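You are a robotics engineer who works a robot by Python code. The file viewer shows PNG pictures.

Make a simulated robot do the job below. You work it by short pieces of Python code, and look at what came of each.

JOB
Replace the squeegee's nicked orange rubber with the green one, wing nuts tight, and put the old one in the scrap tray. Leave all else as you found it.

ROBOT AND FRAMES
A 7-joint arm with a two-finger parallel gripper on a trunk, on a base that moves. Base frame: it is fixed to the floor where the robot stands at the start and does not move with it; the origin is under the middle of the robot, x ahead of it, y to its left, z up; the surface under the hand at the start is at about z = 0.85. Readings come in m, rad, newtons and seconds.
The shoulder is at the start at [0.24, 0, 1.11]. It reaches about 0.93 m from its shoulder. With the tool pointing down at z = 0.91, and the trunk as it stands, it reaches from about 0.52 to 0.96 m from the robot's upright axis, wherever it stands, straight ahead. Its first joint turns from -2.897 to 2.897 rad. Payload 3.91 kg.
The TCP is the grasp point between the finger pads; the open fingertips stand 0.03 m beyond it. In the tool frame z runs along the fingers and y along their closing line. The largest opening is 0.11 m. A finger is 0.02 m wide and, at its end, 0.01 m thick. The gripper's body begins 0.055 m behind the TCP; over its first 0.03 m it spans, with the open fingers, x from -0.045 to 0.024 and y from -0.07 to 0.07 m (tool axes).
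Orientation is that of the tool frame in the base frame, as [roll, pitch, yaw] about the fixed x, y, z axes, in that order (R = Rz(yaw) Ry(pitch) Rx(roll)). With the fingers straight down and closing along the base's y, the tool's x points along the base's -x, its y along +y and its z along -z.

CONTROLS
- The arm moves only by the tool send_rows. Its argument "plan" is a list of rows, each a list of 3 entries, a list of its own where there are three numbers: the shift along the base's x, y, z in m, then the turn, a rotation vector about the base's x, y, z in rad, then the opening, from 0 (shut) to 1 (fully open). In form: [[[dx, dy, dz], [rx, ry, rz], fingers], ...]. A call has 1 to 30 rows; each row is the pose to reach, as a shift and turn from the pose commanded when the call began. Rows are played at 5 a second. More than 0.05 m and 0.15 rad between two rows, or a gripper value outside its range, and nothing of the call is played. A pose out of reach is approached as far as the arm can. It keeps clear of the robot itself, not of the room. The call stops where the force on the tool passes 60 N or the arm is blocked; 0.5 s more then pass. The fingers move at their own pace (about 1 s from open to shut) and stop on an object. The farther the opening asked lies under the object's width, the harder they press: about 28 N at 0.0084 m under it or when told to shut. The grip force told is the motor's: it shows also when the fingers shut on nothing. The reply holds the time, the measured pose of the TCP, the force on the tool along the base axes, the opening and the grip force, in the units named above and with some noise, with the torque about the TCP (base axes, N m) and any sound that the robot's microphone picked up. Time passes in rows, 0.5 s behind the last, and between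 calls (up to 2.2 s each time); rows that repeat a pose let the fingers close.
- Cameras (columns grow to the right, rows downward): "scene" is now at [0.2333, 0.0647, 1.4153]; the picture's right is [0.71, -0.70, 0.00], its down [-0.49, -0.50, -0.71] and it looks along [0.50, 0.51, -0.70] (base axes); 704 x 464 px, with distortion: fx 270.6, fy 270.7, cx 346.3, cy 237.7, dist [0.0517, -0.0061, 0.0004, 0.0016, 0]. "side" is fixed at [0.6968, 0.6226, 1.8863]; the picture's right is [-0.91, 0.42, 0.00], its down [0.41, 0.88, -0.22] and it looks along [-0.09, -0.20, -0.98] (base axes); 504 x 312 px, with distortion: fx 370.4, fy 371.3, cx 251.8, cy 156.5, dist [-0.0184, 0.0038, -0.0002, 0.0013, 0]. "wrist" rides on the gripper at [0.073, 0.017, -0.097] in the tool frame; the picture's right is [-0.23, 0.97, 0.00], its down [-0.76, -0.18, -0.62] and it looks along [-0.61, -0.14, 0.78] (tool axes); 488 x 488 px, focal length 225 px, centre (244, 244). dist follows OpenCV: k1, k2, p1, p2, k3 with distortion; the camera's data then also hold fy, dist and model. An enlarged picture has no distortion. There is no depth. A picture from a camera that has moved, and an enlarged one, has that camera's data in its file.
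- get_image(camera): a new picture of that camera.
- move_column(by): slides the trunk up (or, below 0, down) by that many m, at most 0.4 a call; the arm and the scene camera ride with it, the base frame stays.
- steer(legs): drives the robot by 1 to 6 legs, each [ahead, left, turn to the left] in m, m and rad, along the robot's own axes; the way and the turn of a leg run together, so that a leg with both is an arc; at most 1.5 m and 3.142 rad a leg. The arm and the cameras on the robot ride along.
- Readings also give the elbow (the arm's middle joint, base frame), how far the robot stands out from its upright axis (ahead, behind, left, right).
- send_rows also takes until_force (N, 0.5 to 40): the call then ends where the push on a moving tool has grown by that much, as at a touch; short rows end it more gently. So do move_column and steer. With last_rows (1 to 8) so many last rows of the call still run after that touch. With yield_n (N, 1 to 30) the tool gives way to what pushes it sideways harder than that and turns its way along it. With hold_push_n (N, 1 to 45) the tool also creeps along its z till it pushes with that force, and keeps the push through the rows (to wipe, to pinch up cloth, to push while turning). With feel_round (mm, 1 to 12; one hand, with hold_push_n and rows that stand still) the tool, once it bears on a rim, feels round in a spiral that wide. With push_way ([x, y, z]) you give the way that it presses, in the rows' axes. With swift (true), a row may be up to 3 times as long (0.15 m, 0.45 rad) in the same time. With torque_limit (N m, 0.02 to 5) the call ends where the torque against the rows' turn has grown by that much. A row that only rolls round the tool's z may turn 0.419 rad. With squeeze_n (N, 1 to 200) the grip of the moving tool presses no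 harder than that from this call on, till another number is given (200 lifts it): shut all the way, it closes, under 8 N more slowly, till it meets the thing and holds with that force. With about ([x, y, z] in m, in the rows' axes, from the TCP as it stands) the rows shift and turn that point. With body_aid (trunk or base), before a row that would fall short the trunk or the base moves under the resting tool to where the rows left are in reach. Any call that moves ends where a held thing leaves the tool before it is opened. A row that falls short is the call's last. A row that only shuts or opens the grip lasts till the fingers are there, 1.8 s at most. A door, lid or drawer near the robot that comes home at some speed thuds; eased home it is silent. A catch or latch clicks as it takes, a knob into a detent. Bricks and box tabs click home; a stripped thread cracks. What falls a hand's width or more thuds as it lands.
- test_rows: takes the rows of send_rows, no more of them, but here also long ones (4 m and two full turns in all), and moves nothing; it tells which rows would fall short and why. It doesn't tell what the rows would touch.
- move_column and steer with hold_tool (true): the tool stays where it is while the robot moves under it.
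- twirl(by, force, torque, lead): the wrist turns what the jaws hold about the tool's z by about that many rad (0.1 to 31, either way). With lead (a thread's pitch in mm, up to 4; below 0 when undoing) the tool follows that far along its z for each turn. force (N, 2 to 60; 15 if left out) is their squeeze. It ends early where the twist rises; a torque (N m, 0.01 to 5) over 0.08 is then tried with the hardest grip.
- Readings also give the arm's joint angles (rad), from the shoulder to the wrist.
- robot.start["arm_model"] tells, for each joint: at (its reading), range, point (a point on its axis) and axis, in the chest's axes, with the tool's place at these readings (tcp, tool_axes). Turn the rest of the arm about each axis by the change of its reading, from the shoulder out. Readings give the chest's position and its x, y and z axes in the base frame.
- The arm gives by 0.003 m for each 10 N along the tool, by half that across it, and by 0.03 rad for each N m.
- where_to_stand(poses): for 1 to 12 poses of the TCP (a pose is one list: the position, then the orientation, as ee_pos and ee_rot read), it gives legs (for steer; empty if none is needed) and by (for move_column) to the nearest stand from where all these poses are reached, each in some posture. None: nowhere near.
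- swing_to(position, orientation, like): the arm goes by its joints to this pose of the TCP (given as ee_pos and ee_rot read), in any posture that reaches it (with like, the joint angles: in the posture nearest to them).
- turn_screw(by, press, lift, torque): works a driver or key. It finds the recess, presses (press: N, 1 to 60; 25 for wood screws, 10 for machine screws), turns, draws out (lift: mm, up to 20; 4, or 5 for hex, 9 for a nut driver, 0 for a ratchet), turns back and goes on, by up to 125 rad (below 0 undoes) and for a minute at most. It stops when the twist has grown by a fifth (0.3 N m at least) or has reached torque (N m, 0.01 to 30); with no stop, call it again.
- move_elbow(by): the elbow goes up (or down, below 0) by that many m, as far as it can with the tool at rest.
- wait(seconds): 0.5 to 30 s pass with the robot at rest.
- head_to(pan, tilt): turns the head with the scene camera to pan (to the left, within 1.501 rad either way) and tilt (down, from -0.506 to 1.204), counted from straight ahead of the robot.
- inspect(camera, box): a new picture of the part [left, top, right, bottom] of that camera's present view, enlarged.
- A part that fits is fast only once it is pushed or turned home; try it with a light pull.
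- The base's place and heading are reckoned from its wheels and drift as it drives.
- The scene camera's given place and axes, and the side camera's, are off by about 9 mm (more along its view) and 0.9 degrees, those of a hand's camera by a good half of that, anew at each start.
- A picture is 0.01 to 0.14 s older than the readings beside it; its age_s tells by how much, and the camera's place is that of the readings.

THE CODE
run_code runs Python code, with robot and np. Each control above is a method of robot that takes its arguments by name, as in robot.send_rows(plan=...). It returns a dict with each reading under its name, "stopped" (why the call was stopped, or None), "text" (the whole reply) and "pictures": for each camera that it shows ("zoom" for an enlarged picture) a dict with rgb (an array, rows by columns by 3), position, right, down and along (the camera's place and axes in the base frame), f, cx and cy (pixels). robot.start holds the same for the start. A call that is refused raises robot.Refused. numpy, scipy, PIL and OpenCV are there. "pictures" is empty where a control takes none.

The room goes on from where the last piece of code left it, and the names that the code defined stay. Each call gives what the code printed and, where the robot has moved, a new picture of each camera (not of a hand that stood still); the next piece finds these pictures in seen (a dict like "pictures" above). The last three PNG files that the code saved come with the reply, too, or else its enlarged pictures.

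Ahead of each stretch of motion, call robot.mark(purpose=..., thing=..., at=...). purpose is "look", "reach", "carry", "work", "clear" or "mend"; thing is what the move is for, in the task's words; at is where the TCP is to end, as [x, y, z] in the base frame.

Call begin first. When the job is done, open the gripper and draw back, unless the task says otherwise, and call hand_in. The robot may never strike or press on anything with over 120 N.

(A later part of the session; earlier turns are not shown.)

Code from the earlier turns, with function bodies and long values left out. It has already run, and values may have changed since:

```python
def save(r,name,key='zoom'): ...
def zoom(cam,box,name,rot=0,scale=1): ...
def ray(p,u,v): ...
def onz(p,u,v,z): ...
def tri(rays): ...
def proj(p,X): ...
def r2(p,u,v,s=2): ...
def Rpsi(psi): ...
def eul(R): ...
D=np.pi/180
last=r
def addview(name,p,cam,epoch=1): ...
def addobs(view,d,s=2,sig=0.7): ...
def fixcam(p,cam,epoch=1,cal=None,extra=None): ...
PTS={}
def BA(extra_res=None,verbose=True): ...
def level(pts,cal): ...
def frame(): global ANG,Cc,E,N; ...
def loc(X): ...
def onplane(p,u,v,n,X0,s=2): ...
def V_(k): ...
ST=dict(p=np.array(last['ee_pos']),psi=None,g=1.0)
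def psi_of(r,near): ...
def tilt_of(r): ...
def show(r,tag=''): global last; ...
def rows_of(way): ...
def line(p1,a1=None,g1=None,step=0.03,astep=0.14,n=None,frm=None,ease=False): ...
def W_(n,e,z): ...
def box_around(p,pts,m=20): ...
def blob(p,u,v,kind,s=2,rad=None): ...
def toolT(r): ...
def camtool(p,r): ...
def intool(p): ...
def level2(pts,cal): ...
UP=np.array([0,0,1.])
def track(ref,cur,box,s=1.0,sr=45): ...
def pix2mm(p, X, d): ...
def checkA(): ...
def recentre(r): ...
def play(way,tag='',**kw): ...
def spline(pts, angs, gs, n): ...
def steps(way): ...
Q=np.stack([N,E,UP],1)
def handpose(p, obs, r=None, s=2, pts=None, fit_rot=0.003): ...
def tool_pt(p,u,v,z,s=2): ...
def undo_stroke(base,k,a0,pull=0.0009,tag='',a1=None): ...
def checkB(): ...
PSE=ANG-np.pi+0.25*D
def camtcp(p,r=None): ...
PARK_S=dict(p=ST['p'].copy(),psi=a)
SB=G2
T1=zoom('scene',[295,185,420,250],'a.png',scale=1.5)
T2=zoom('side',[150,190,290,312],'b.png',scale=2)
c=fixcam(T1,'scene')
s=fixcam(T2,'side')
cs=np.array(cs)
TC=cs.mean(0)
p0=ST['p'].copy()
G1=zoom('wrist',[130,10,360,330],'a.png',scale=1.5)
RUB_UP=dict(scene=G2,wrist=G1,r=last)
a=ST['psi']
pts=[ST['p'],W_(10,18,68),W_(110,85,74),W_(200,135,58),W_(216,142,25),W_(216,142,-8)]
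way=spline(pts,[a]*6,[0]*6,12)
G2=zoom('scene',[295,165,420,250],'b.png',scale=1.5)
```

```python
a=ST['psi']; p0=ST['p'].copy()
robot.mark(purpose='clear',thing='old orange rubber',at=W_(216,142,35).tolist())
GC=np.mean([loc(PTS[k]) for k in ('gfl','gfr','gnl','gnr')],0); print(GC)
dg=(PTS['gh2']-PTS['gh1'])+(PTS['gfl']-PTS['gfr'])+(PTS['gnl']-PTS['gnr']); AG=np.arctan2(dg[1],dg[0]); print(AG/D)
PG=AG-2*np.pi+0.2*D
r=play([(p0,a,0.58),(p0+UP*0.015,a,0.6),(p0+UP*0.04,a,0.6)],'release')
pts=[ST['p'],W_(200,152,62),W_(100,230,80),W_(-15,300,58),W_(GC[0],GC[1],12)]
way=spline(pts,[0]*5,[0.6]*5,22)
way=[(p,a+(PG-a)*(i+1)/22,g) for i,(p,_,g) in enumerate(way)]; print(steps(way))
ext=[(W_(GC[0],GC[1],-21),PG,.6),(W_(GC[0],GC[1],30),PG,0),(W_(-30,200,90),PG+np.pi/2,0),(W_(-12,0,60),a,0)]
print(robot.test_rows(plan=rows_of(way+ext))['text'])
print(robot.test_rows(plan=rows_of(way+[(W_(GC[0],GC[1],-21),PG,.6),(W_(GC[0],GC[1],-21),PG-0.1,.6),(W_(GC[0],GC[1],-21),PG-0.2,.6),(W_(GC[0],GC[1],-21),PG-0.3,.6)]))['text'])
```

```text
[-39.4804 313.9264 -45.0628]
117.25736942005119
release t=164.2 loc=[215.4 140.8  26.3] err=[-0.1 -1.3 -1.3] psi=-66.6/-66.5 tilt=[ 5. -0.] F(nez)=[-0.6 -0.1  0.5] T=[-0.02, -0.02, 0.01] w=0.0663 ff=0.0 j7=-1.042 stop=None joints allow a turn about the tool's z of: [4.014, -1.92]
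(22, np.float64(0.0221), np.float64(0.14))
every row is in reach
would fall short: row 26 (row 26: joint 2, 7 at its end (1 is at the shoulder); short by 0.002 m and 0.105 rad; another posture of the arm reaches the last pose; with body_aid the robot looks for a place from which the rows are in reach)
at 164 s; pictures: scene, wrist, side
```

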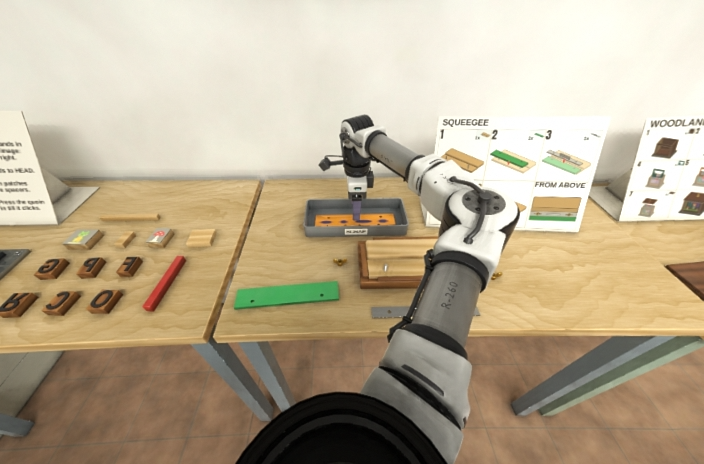

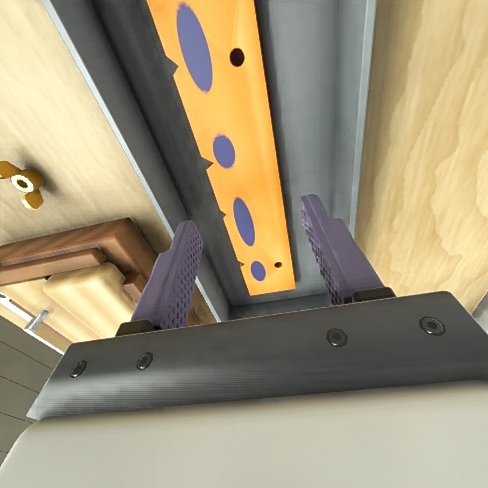

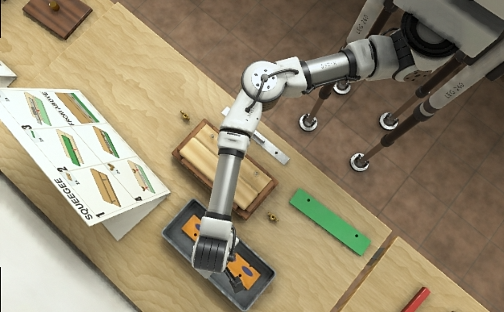

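```python
robot.mark(purpose='reach',thing='green rubber',at=W_(GC[0],GC[1],-21).tolist())
r=play(way+[way[-1]],'overgreen')
G1=zoom('wrist',[130,10,360,330],'a.png',scale=2)
G2=zoom('scene',[228,240,346,330],'b.png',scale=1.5)
S5=zoom('side',[195,115,279,190],'c.png',scale=2)
print(last['joint angles'])
```

```text
overgreen t=169.1 loc=[-40.5 312.7  12.4] err=[-0.4 -1.5  0.4] psi=-242.6/-242.5 tilt=[2. 2.] F(nez)=[-0.1  0.5  0.7] T=[0.0, 0.0, -0.01] w=0.0663 ff=0.0 j7=2.89 stop=None joints allow a turn about the tool's z of: [0.175, -5.76]
[0.763, 1.887, -1.719, 2.182, -1.391, 1.272, 2.89]
at 169 s; pictures: scene, wrist, side, a.png, b.png, c.png
```

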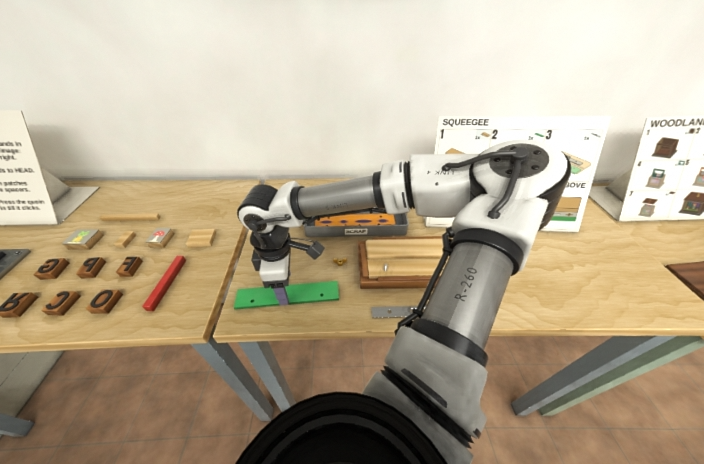

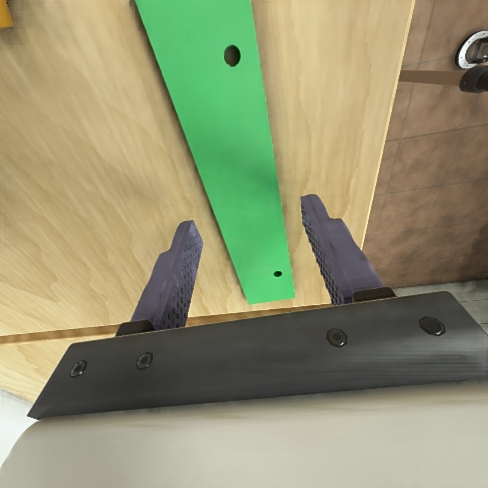

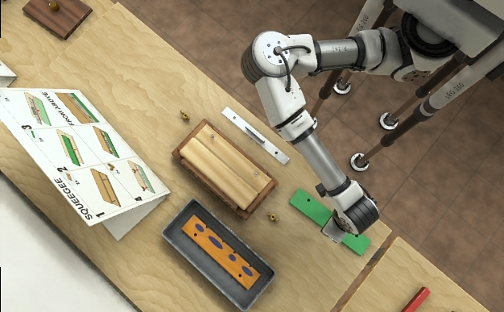

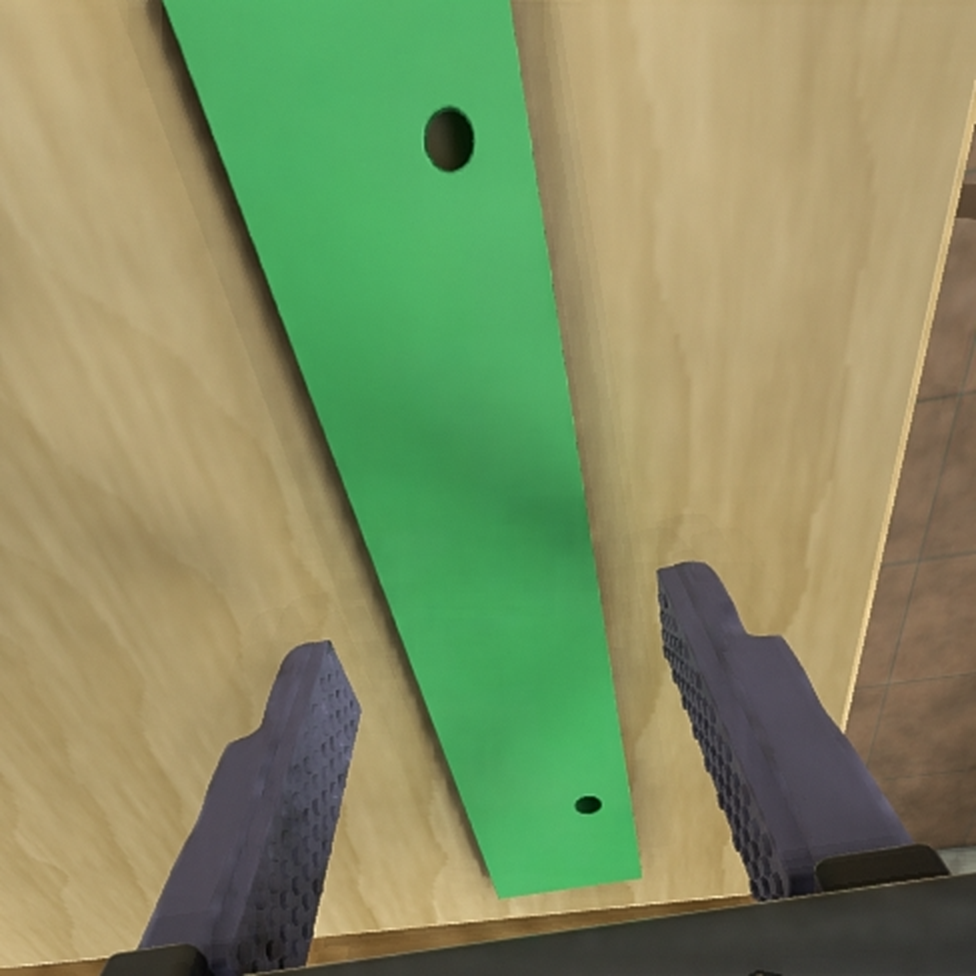

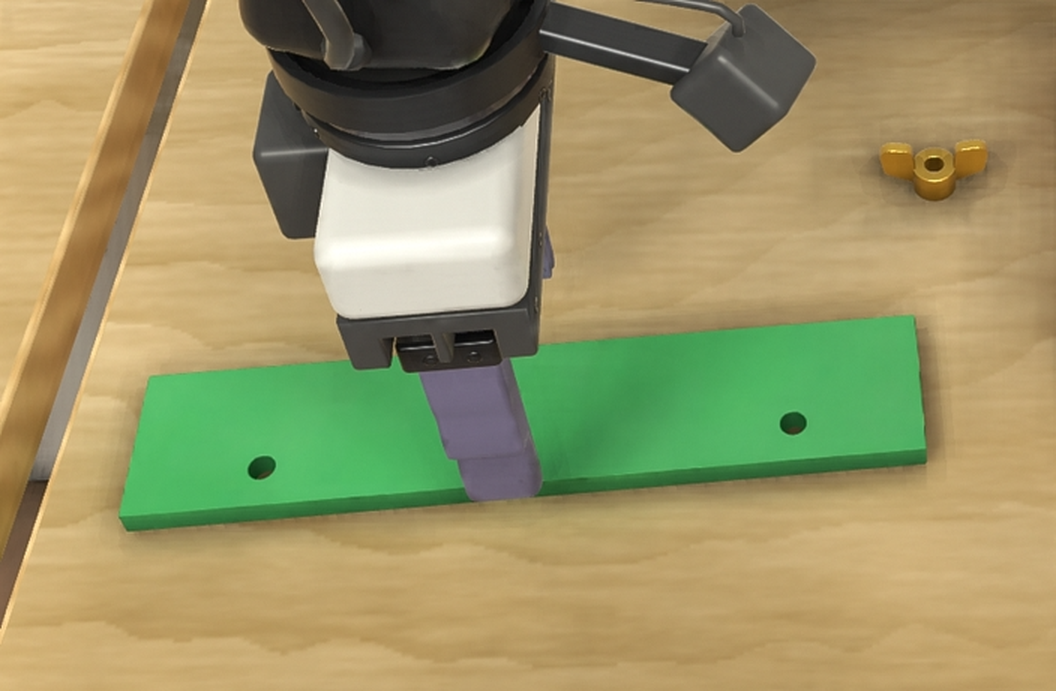

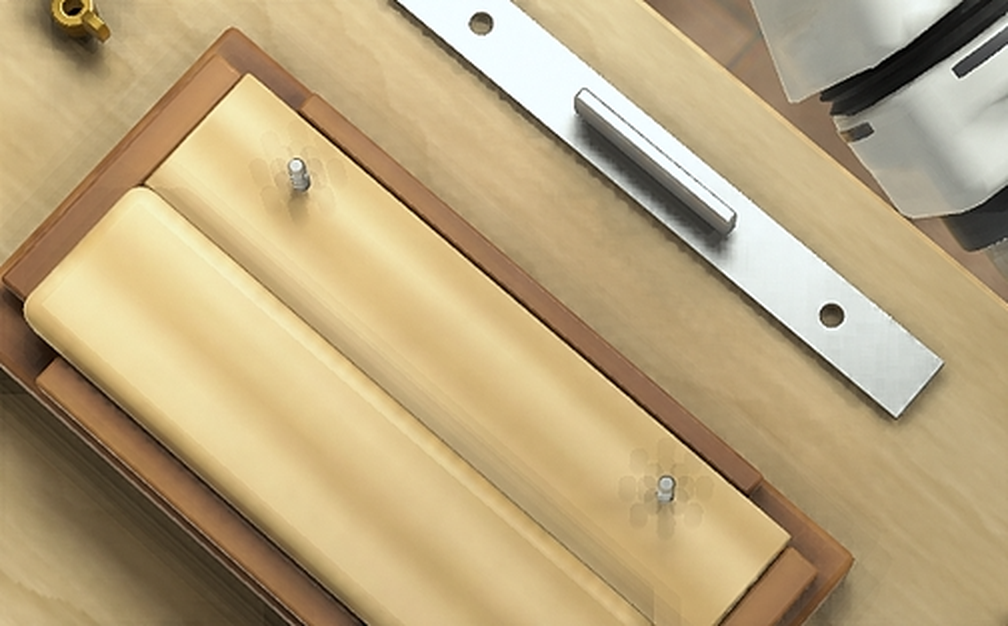

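```python
def holec(p,u,v,s=2): return (np.array(blob(p,u,v,'hole',s))+.5)*s-.5
h1=holec(G1,449,139); h2=holec(G1,588,804); print(h1,h2)
hp,hR=handpose(G1,dict(gh1=h1,gh2=h2,gfl=(499,898),gnl=(641,877)))
print('yaw',np.arctan2(-hR[1,0],-hR[0,0])/D,'want',(AG-ANG)/D+90)
a=ST['psi']+((AG-ANG)+np.pi/2-np.arctan2(-hR[1,0],-hR[0,0]))
d=np.array([GC[0],GC[1],GC[2]+24.0])/1000-hp; print(d*1000)
pG=ST['p']+Q@d
way=line(pG-UP*0+UP*0.008,a,0.55,n=3)+line(pG,a,0.55,n=3,frm=(pG+UP*0.008,a,.55))
r=play(way,'downG',until_force=4)
G1=zoom('wrist',[130,10,360,330],'a.png',scale=2)
```

```text
[448.8801 139.7202] [587.9442 804.7967]
hand (n,e,z) [-40.68 316.08  10.11] reading [-40.5 312.7  12.4] rot mrad [ 0.1  0.1 -2.5] res [ 0.   0.1 -0.2 -0.2  0.1 -0.   0.   0.2]
yaw 94.01717095960319 want 93.98637198601594
[  1.2014  -2.1517 -31.1768]
downG t=171.0 loc=[-40.3 310.6 -19.1] err=[-1.4 -1.9  0.1] psi=-242.6/-242.6 tilt=[2. 2.] F(nez)=[-0.6 -0.6 -0.7] T=[-0.01, 0.01, 0.04] w=0.0606 ff=0.1 j7=2.902 stop=None joints allow a turn about the tool's z of: [0.175, -5.76]
at 171 s; pictures: scene, wrist, side, a.png
```

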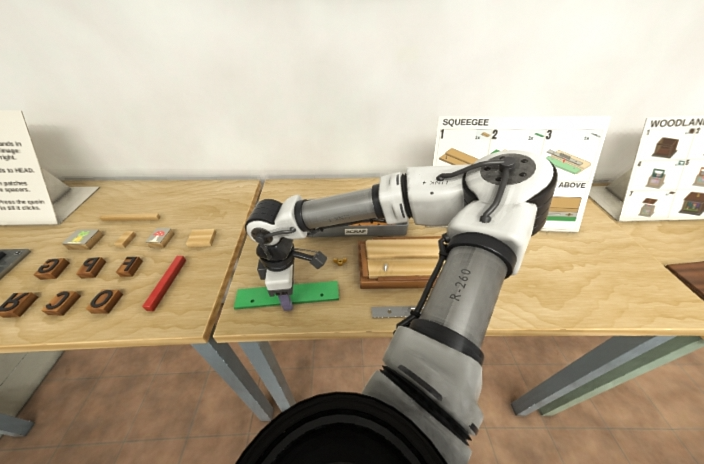

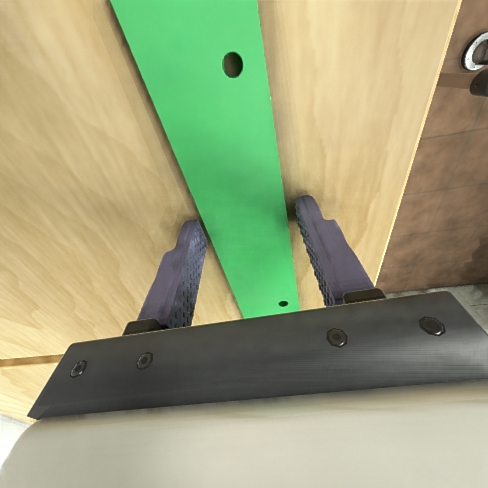

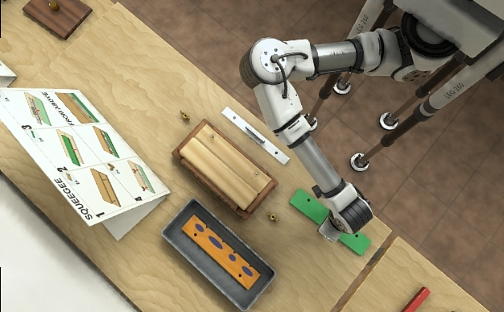

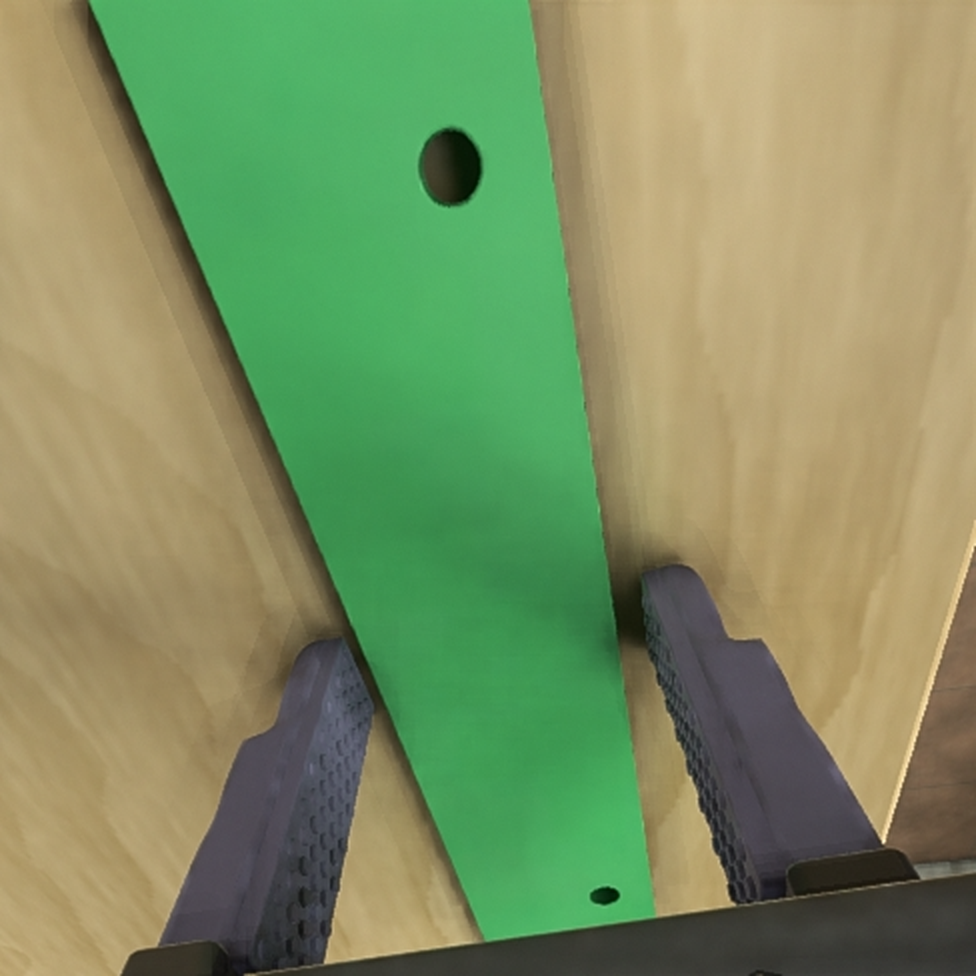

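```python
a=ST['psi']; p0=ST['p'].copy()
r=play([(p0,a,0.0)],'gripG')
G0=robot.inspect(camera='wrist',box=[130,10,360,330])['pictures']['zoom']
assert abs(r['width']-0.0496)<0.002
robot.mark(purpose='carry',thing='green rubber',at=W_(-12.4,0,20).tolist())
r=play([(p0+UP*z/1000,a,0) for z in (4,14,32)],'liftG')
G1=zoom('wrist',[130,10,360,330],'a.png',scale=1.5)
print(holec(G0,450,166),holec(G0,604,895),holec(G1,450,166),holec(G1,604,895))
n=24
pts=[ST['p'],W_(-39,305,55),W_(-34,250,85),W_(-22,110,88),W_(-13,15,70),W_(-12.4,0,54)]
way=spline(pts,[0]*6,[0]*6,n)
PSG=PSE-0.07*D
fr=np.clip((np.arange(1,n+1)-1)/(n-1),0,1)
way=[(p,a+(PSG-a)*f,g) for f,(p,_,g) in zip(fr,way)]; print(steps(way))
print([loc(w[0]).round(0).tolist() for w in way[:6]])
```

```text
gripG t=172.3 loc=[-40.3 310.  -19.8] err=[-1.2 -2.4 -0.6] psi=-242.6/-242.6 tilt=[2. 2.] F(nez)=[ 0.6 -0.8 -0.4] T=[-0.01, -0.01, 0.03] w=0.0492 ff=27.8 j7=2.901 stop=None mean force: [0.44, 0.05, 0.04] joints allow a turn about the tool's z of: [0.175, -5.76]
liftG t=173.4 loc=[-39.1 310.9  13.1] err=[-0.4 -1.1  0.3] psi=-242.6/-242.6 tilt=[2. 2.] F(nez)=[ 0.5  0.2 -0.5] T=[0.04, -0.01, 0.0] w=0.0492 ff=28.2 j7=2.878 stop=None joints allow a turn about the tool's z of: [0.175, -5.76]
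[456.5969 168.5052] [607.9619 895.2549] [456.6882 168.4734] [608.0362 895.2224]
(24, np.float64(0.0194), np.float64(0.134))
[[-38.0, 311.0, 23.0], [-38.0, 310.0, 34.0], [-39.0, 308.0, 46.0], [-39.0, 305.0, 56.0], [-39.0, 297.0, 65.0], [-37.0, 283.0, 75.0]]
at 173 s; pictures: scene, wrist, side, a.png
```

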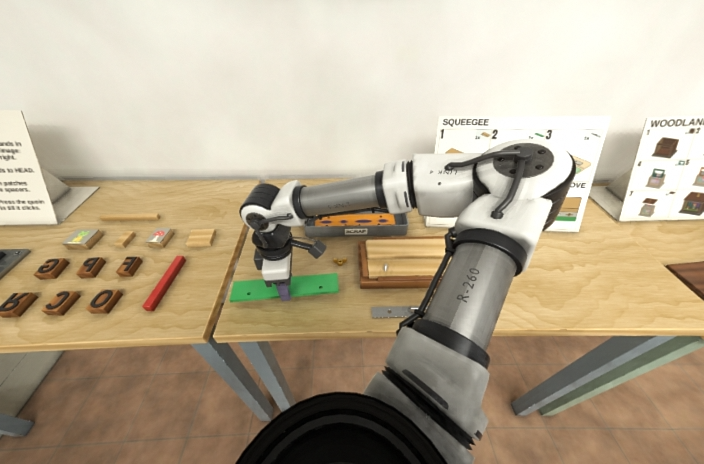

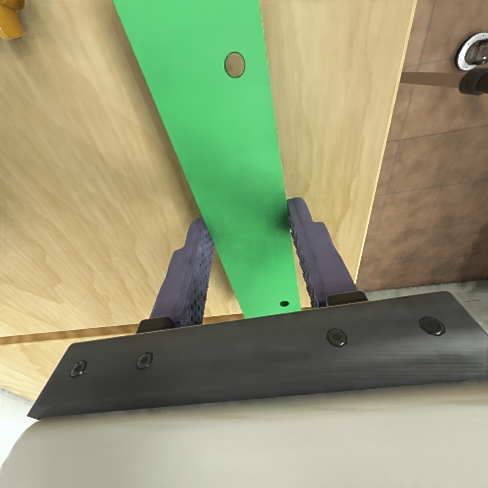

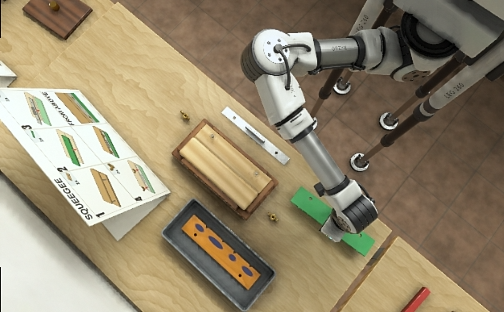

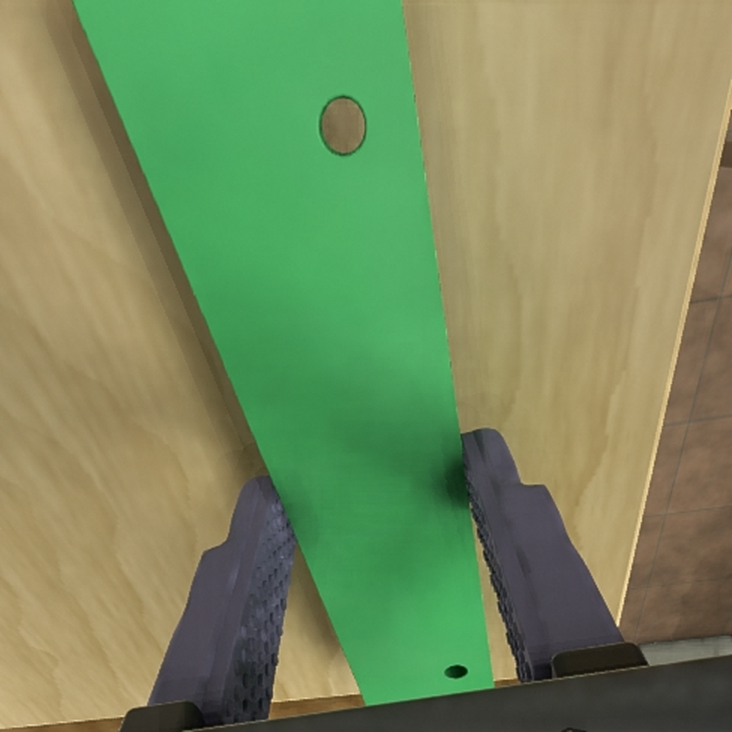

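```python
r=play(way+[way[-1]],'hoverG')
G1=zoom('wrist',[130,10,360,330],'a.png',scale=2)
G3=zoom('wrist',[195,25,275,105],'c.png',scale=1.5)
G2=zoom('scene',[355,222,485,300],'b.png',scale=1.5)
```

```text
hoverG t=178.6 loc=[-12.3  -1.7  52.9] err=[ 0.7 -1.5 -1.1] psi=-66.6/-66.5 tilt=[-4. -2.] F(nez)=[ 0.3  0.5 -1.7] T=[0.01, 0.02, -0.03] w=0.0492 ff=28.1 j7=-0.997 stop=None joints allow a turn about the tool's z of: [4.014, -1.92]
at 179 s; pictures: scene, wrist, side, a.png, c.png, b.png
```

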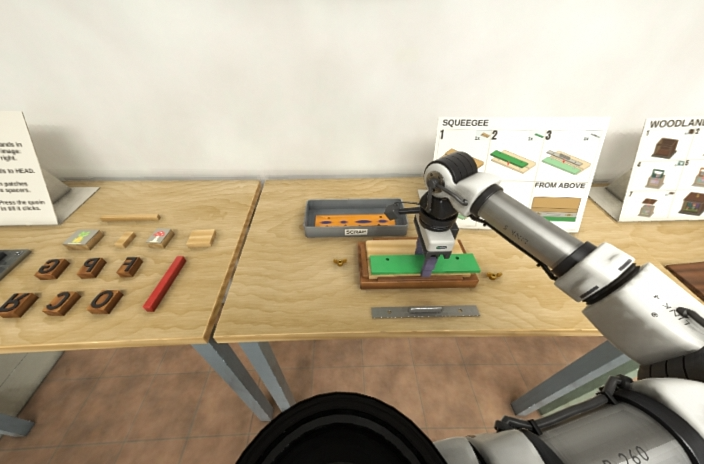

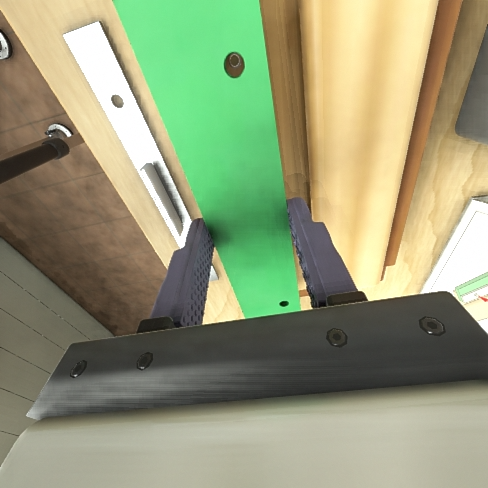

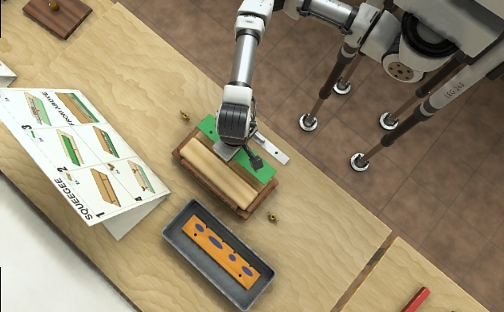

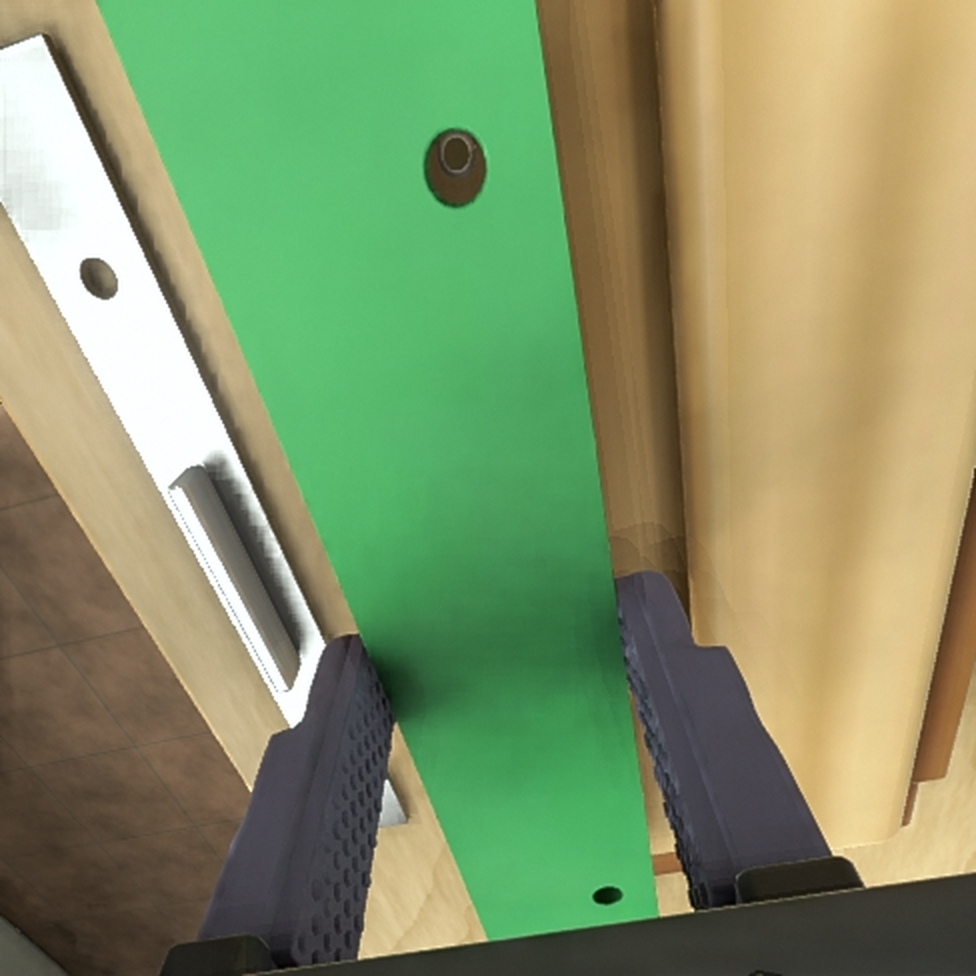

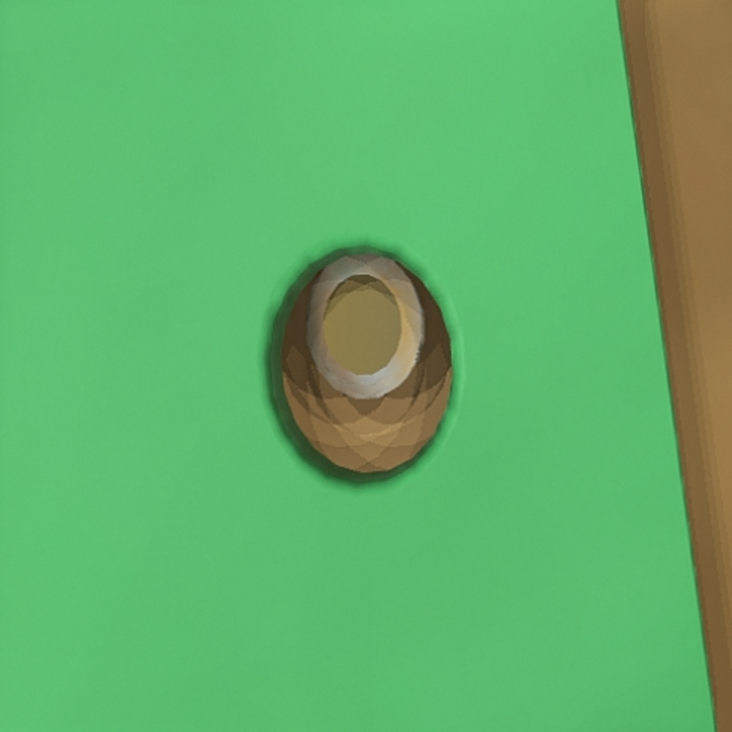

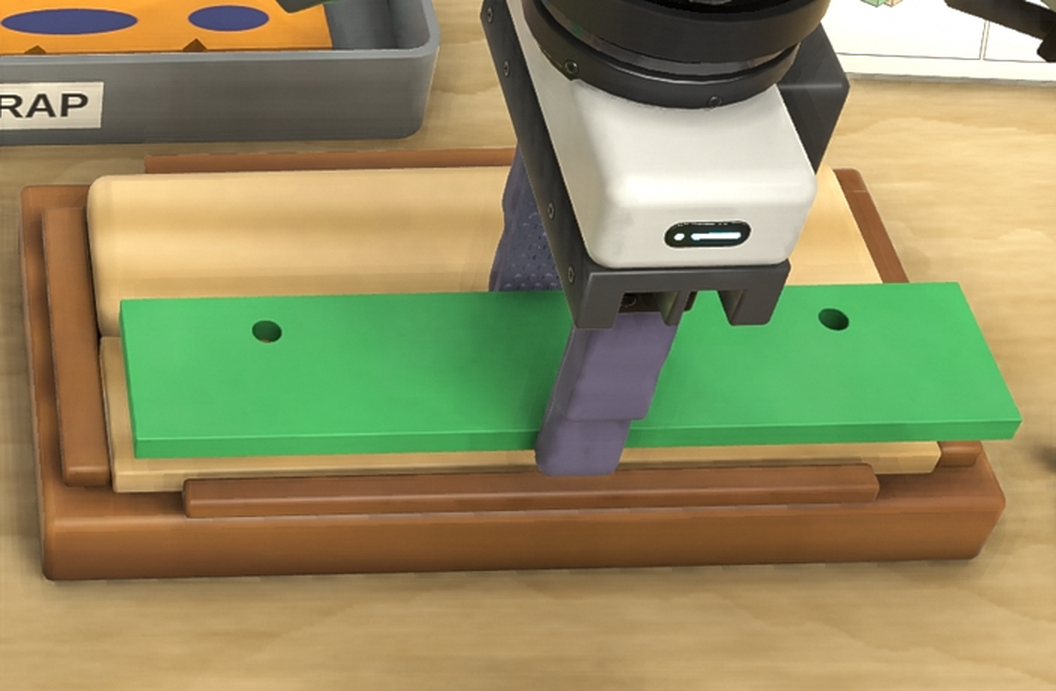

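```python
def tool2loc(v,r=None):
    r=r or last; return Q.T@toolT(r)[1]@v
hole=tool_pt(G3,363.5,365,0.024,1.5); tip=tool_pt(G3,362.5,324.5,0.044,1.5)
far=tool_pt(G1,608,895.2,0.024)
print('hole',hole*1000,'far',far*1000,'tip',tip*1000,'spacing',np.linalg.norm(hole-far))
dv=tool2loc(tip-hole)*1000; print('stud - hole (n,e,z)',dv)
ax=tool2loc(hole-far); print('rubber axis vs E (deg, + = left end towards n)',np.degrees(np.arctan2(ax[0],ax[1])))
c=fixcam(G2,'scene')
hs=[loc(onplane(c,*holec(G2,u,v,1.5),UP,Cc+UP*0.029,1.5)) for u,v in [(266,331),(833,319)]]; print(hs, np.degrees(np.arctan2((hs[0]-hs[1])[0],(hs[0]-hs[1])[1])))
c=fixcam(RUB_UP['scene'],'scene')
hs=[loc(onplane(c,u,v,UP,Cc+UP*0.0247,1.5)) for u,v in [(260.5,340.5),(826,327)]]; print('old',hs, np.degrees(np.arctan2((hs[0]-hs[1])[0],(hs[0]-hs[1])[1])))
c=fixcam(SB,'scene'); hs=[loc(onplane(c,u,v,UP,Cc+UP*0.0088,2)) for u,v in [(338,499),(1079,481)]]; print('studs',hs, np.degrees(np.arctan2((hs[0]-hs[1])[0],(hs[0]-hs[1])[1])))
c=fixcam(S5,'side'); hs=[loc(onplane(c,u,v,UP,Cc+UP*0.0088,2)) for u,v in [(665.5,483),(296,165)]]; print('studs side',hs, np.degrees(np.arctan2((hs[0]-hs[1])[0],(hs[0]-hs[1])[1])))
```

```text
hole [78.5956 12.5184 24.    ] far [-82.173   12.5971  24.    ] tip [80.2164 12.3015 44.    ] spacing 0.16076863788393345
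stud - hole (n,e,z) [ -0.3121   1.6202 -19.9988]
rubber axis vs E (deg, + = left end towards n) -0.14538806547041533
[array([-0.2672, 78.2052, 29.    ]), array([ -0.3059, -82.195 ,  29.    ])] 0.013818890528440587
old [array([-0.9724, 79.6525, 24.7   ]), array([ -0.4804, -80.9145,  24.7   ])] -0.17556705801024533
studs [array([-0.434 , 79.8856,  8.8   ]), array([  0.0846, -80.8767,   8.8   ])] -0.18479721047072042
studs side [array([-0.0042, 79.5553,  8.8   ]), array([ -0.1196, -80.9963,   8.8   ])] 0.04116072151417433
at 179 s; pictures: none, as the robot has not moved
```

```python
a=ST['psi']+0.12*D
p=ST['p']+E*0.0016-N*0.0001-UP*0.0085
r=play([((ST['p']+p)/2+E*0.0008,a,0),(p,a,0),(p,a,0)],'lowG')
G3=zoom('wrist',[195,25,275,105],'c.png',scale=1.5)
G2=zoom('scene',[355,222,485,300],'b.png',scale=1.5)
```

```text
lowG t=179.4 loc=[-12.9   1.9  43.8] err=[-0.5  0.2 -1.7] psi=-66.7/-66.4 tilt=[-4. -1.] F(nez)=[ 0.2 -0.3 -1.4] T=[-0.01, 0.02, 0.01] w=0.0492 ff=27.8 j7=-0.99 stop=None joints allow a turn about the tool's z of: [4.014, -1.92]
at 179 s; pictures: scene, wrist, side, c.png, b.png
```

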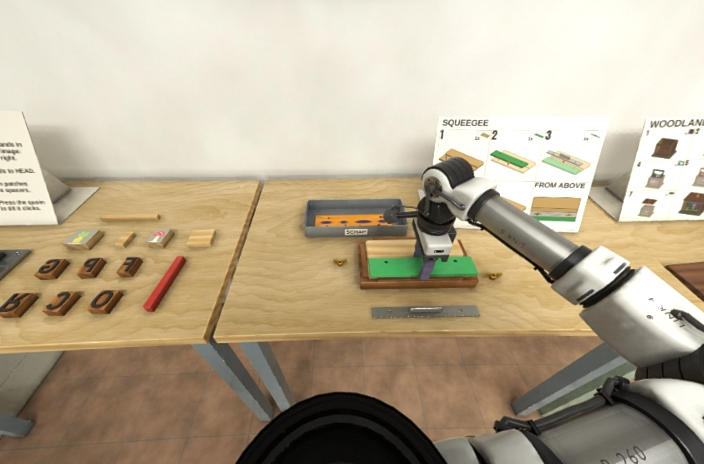

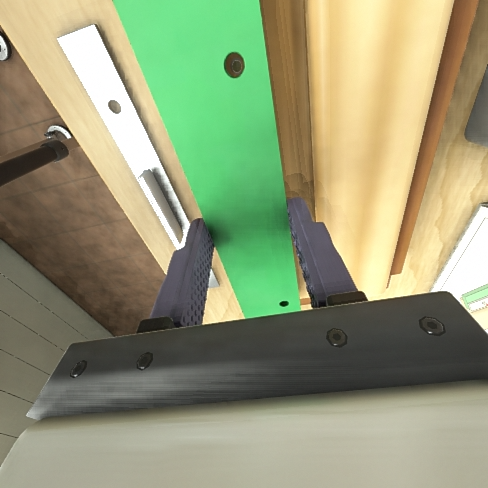

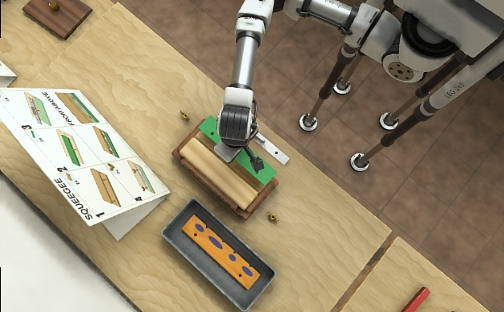

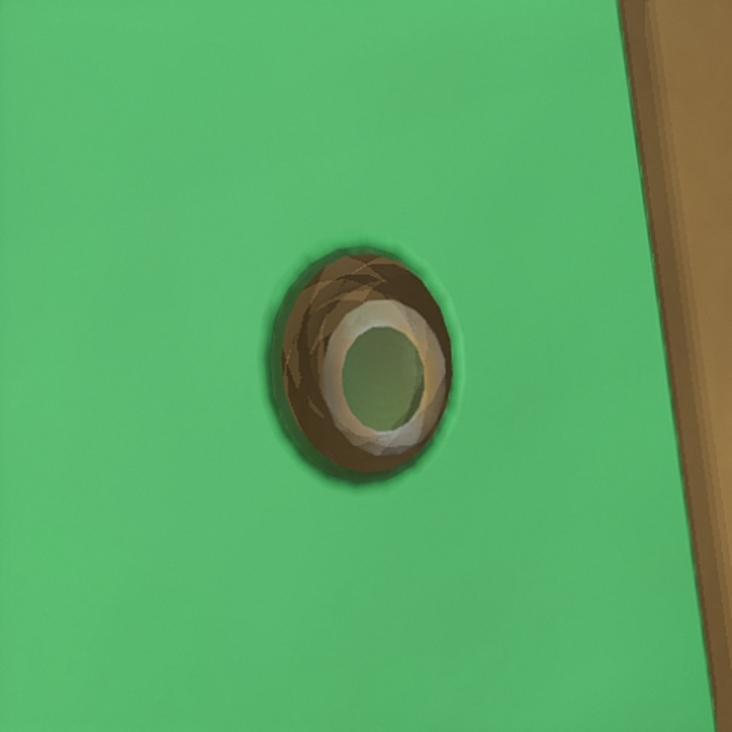

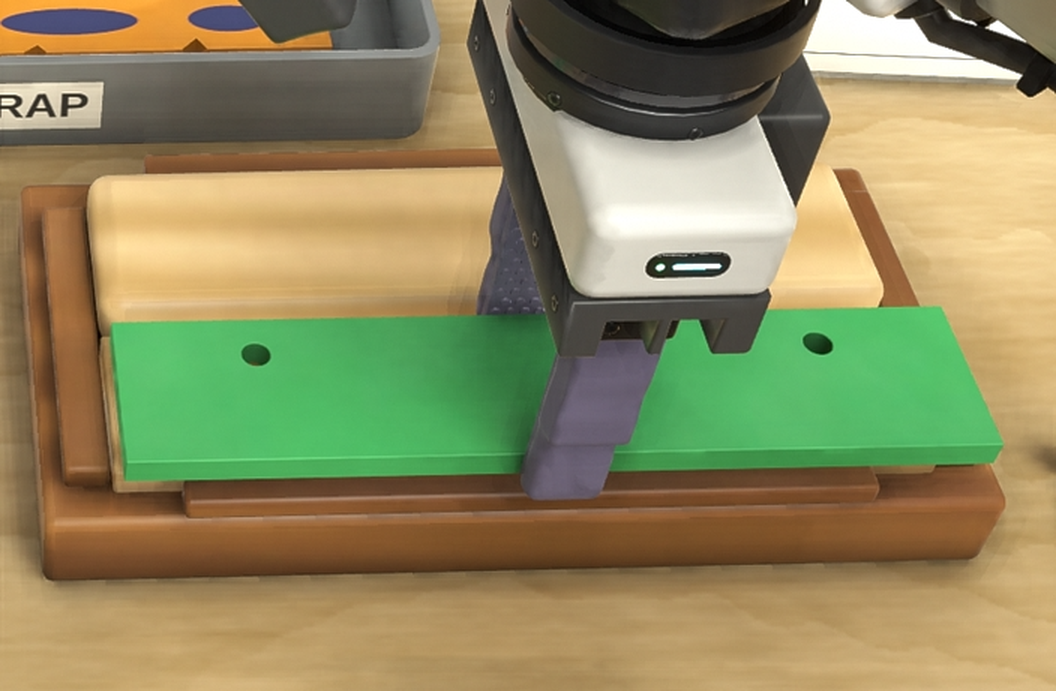

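```python
tip=tool_pt(G3,383,379,0.0345,1.5); dv=tool2loc(tip-hole); print(dv*1000)
c=fixcam(G2,'scene')
hs=[loc(onplane(c,*holec(G2,u,v,1.5),UP,Cc+UP*0.0195,1.5)) for u,v in [(256,354),(817,343)]]; print(hs, np.degrees(np.arctan2((hs[0]-hs[1])[0],(hs[0]-hs[1])[1])))
a=ST['psi']; p=ST['p']+N*dv[0]*0.8+E*dv[1]*0.8
way=[(p-UP*z/1000,a,0) for z in (0.8,1.8,2.8,3.8,4.8,6,7.5,9.5,12,14.5,17,19,20.5,22,23.2,24.4,25.6,26.8,28)]
r=play(way,'placeG',until_force=3.5)
G1=zoom('wrist',[130,10,360,330],'a.png',scale=1.5)
G2=zoom('scene',[355,222,485,300],'b.png',scale=1.5)
```

```text
[  0.4316  -0.6904 -10.5023]
[array([-1.0571, 80.324 , 19.5   ]), array([ -1.3488, -80.0325,  19.5   ])] 0.10423576594435108
placeG t=183.7 loc=[-12.4  -0.   20.2] err=[ 0.2 -1.1  0. ] psi=-66.8/-66.4 tilt=[-3. -0.] F(nez)=[-0.4 -0.1  0.9] T=[-0.03, -0.02, -0.05] w=0.0492 ff=28.1 j7=-0.991 stop=stopped in row 19: the force on the tool changed by as much as was asked; the commanded pose now lies on the row's line, as far along as the tool got joints allow a turn about the tool's z of: [4.014, -1.92] stopped in row 19: the force on the tool changed by as much as was asked; the commanded pose now lies on the row's line, as far along as the tool got
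at 184 s; pictures: scene, wrist, side, a.png, b.png
```

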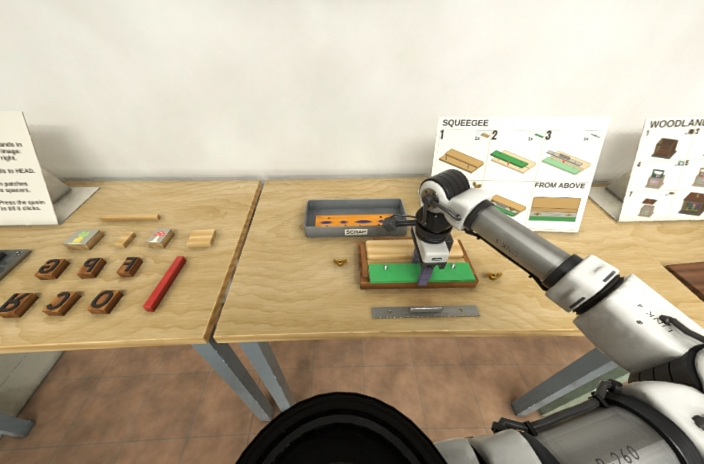

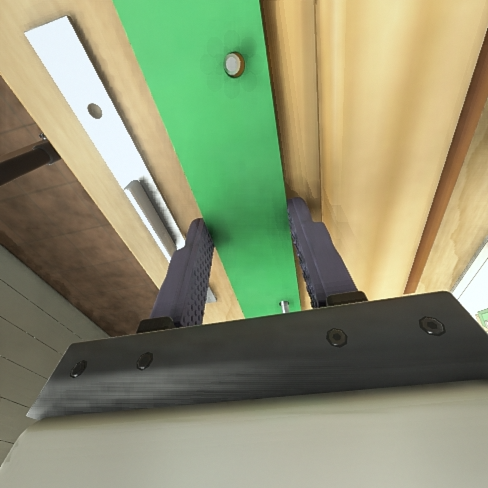

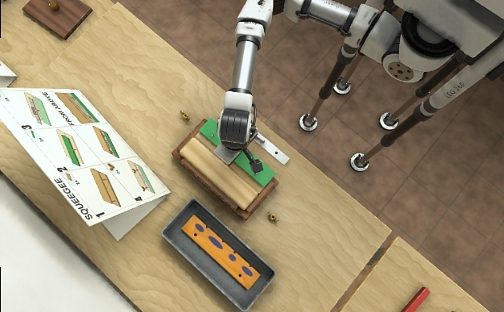

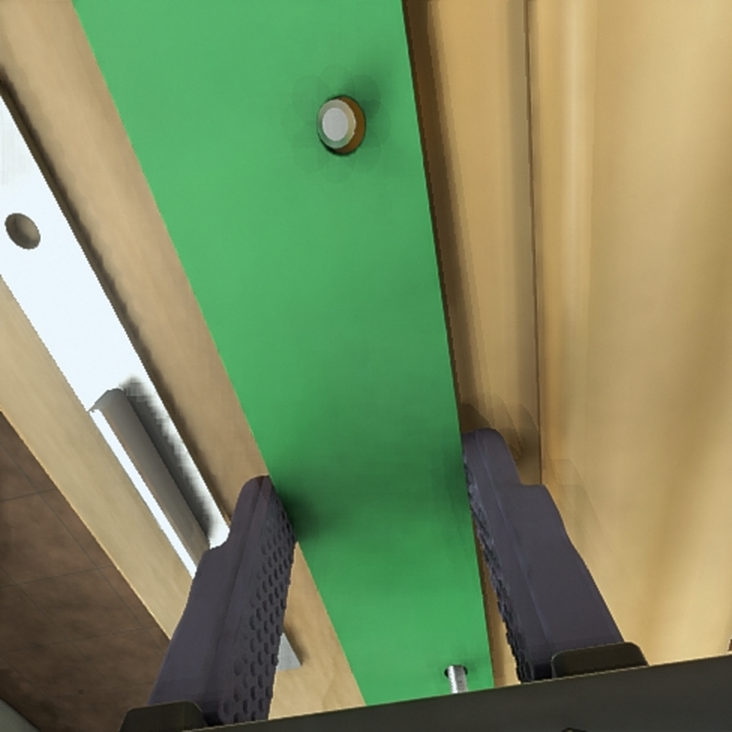

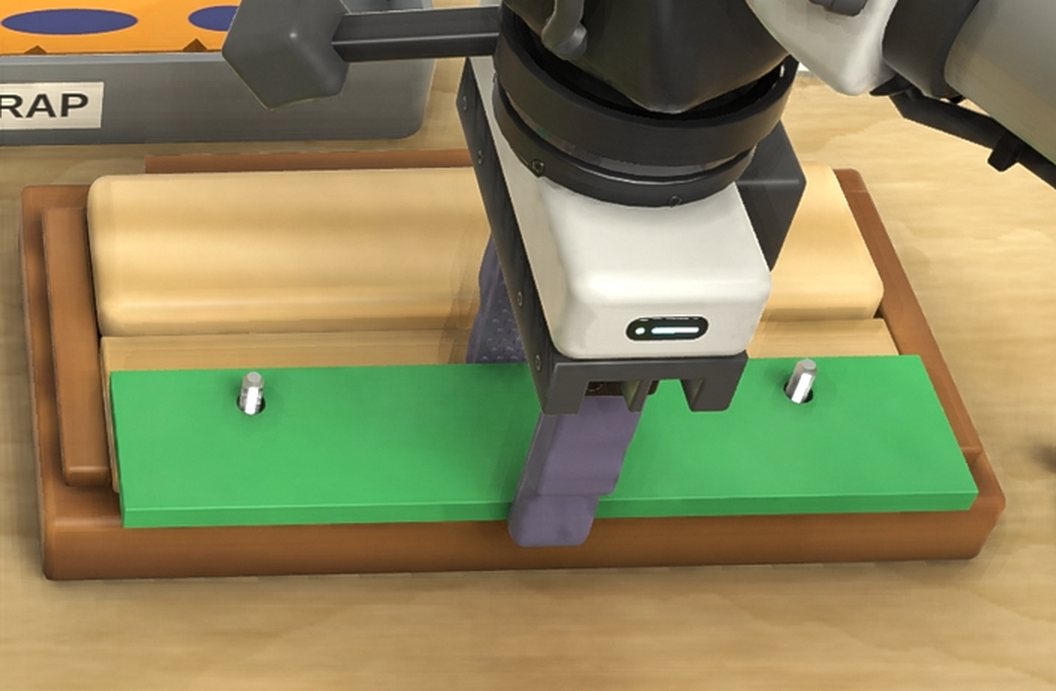

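```python
a=ST['psi']; p0=ST['p'].copy()
robot.mark(purpose='clear',thing='green rubber',at=W_(-12.4,0,42).tolist())
r=play([(p0,a,0.55),(p0+UP*0.008,a,0.55),(p0+UP*0.02,a,0.55)],'release')
robot.mark(purpose='reach',thing='clamp strip',at=PARK_S['p'].tolist())
pts=[ST['p'],W_(-25,0,54),W_(-62,0,50),W_(-86,0,28),W_(-90,0,4)]
way=spline(pts,[a]*5,[0.55,0.5,0.32,0.25,0.25],7); print(steps(way))
r=play(way+[way[-1]],'overstrip')
G1=zoom('wrist',[130,10,360,330],'a.png',scale=2)
G2=zoom('scene',[355,235,495,325],'b.png',scale=1.5)
```

```text
release t=185.0 loc=[-12.1   1.4  40.2] err=[-0.1  0.3  0. ] psi=-66.8/-66.4 tilt=[-3. -0.] F(nez)=[-0.  -0.5  0.1] T=[-0.03, 0.01, 0.06] w=0.0604 ff=0.1 j7=-0.991 stop=None joints allow a turn about the tool's z of: [4.014, -1.92]
(7, np.float64(0.0204), np.float64(0.0))
overstrip t=187.2 loc=[-91.3  -2.2   6.1] err=[-0.3 -2.6  2.1] psi=-66.4/-66.4 tilt=[ 1. -2.] F(nez)=[ 0.1  0.7 -0.5] T=[0.03, 0.0, -0.01] w=0.0279 ff=0.1 j7=-0.981 stop=None joints allow a turn about the tool's z of: [4.014, -1.92]
at 187 s; pictures: scene, wrist, side, a.png, b.png
```

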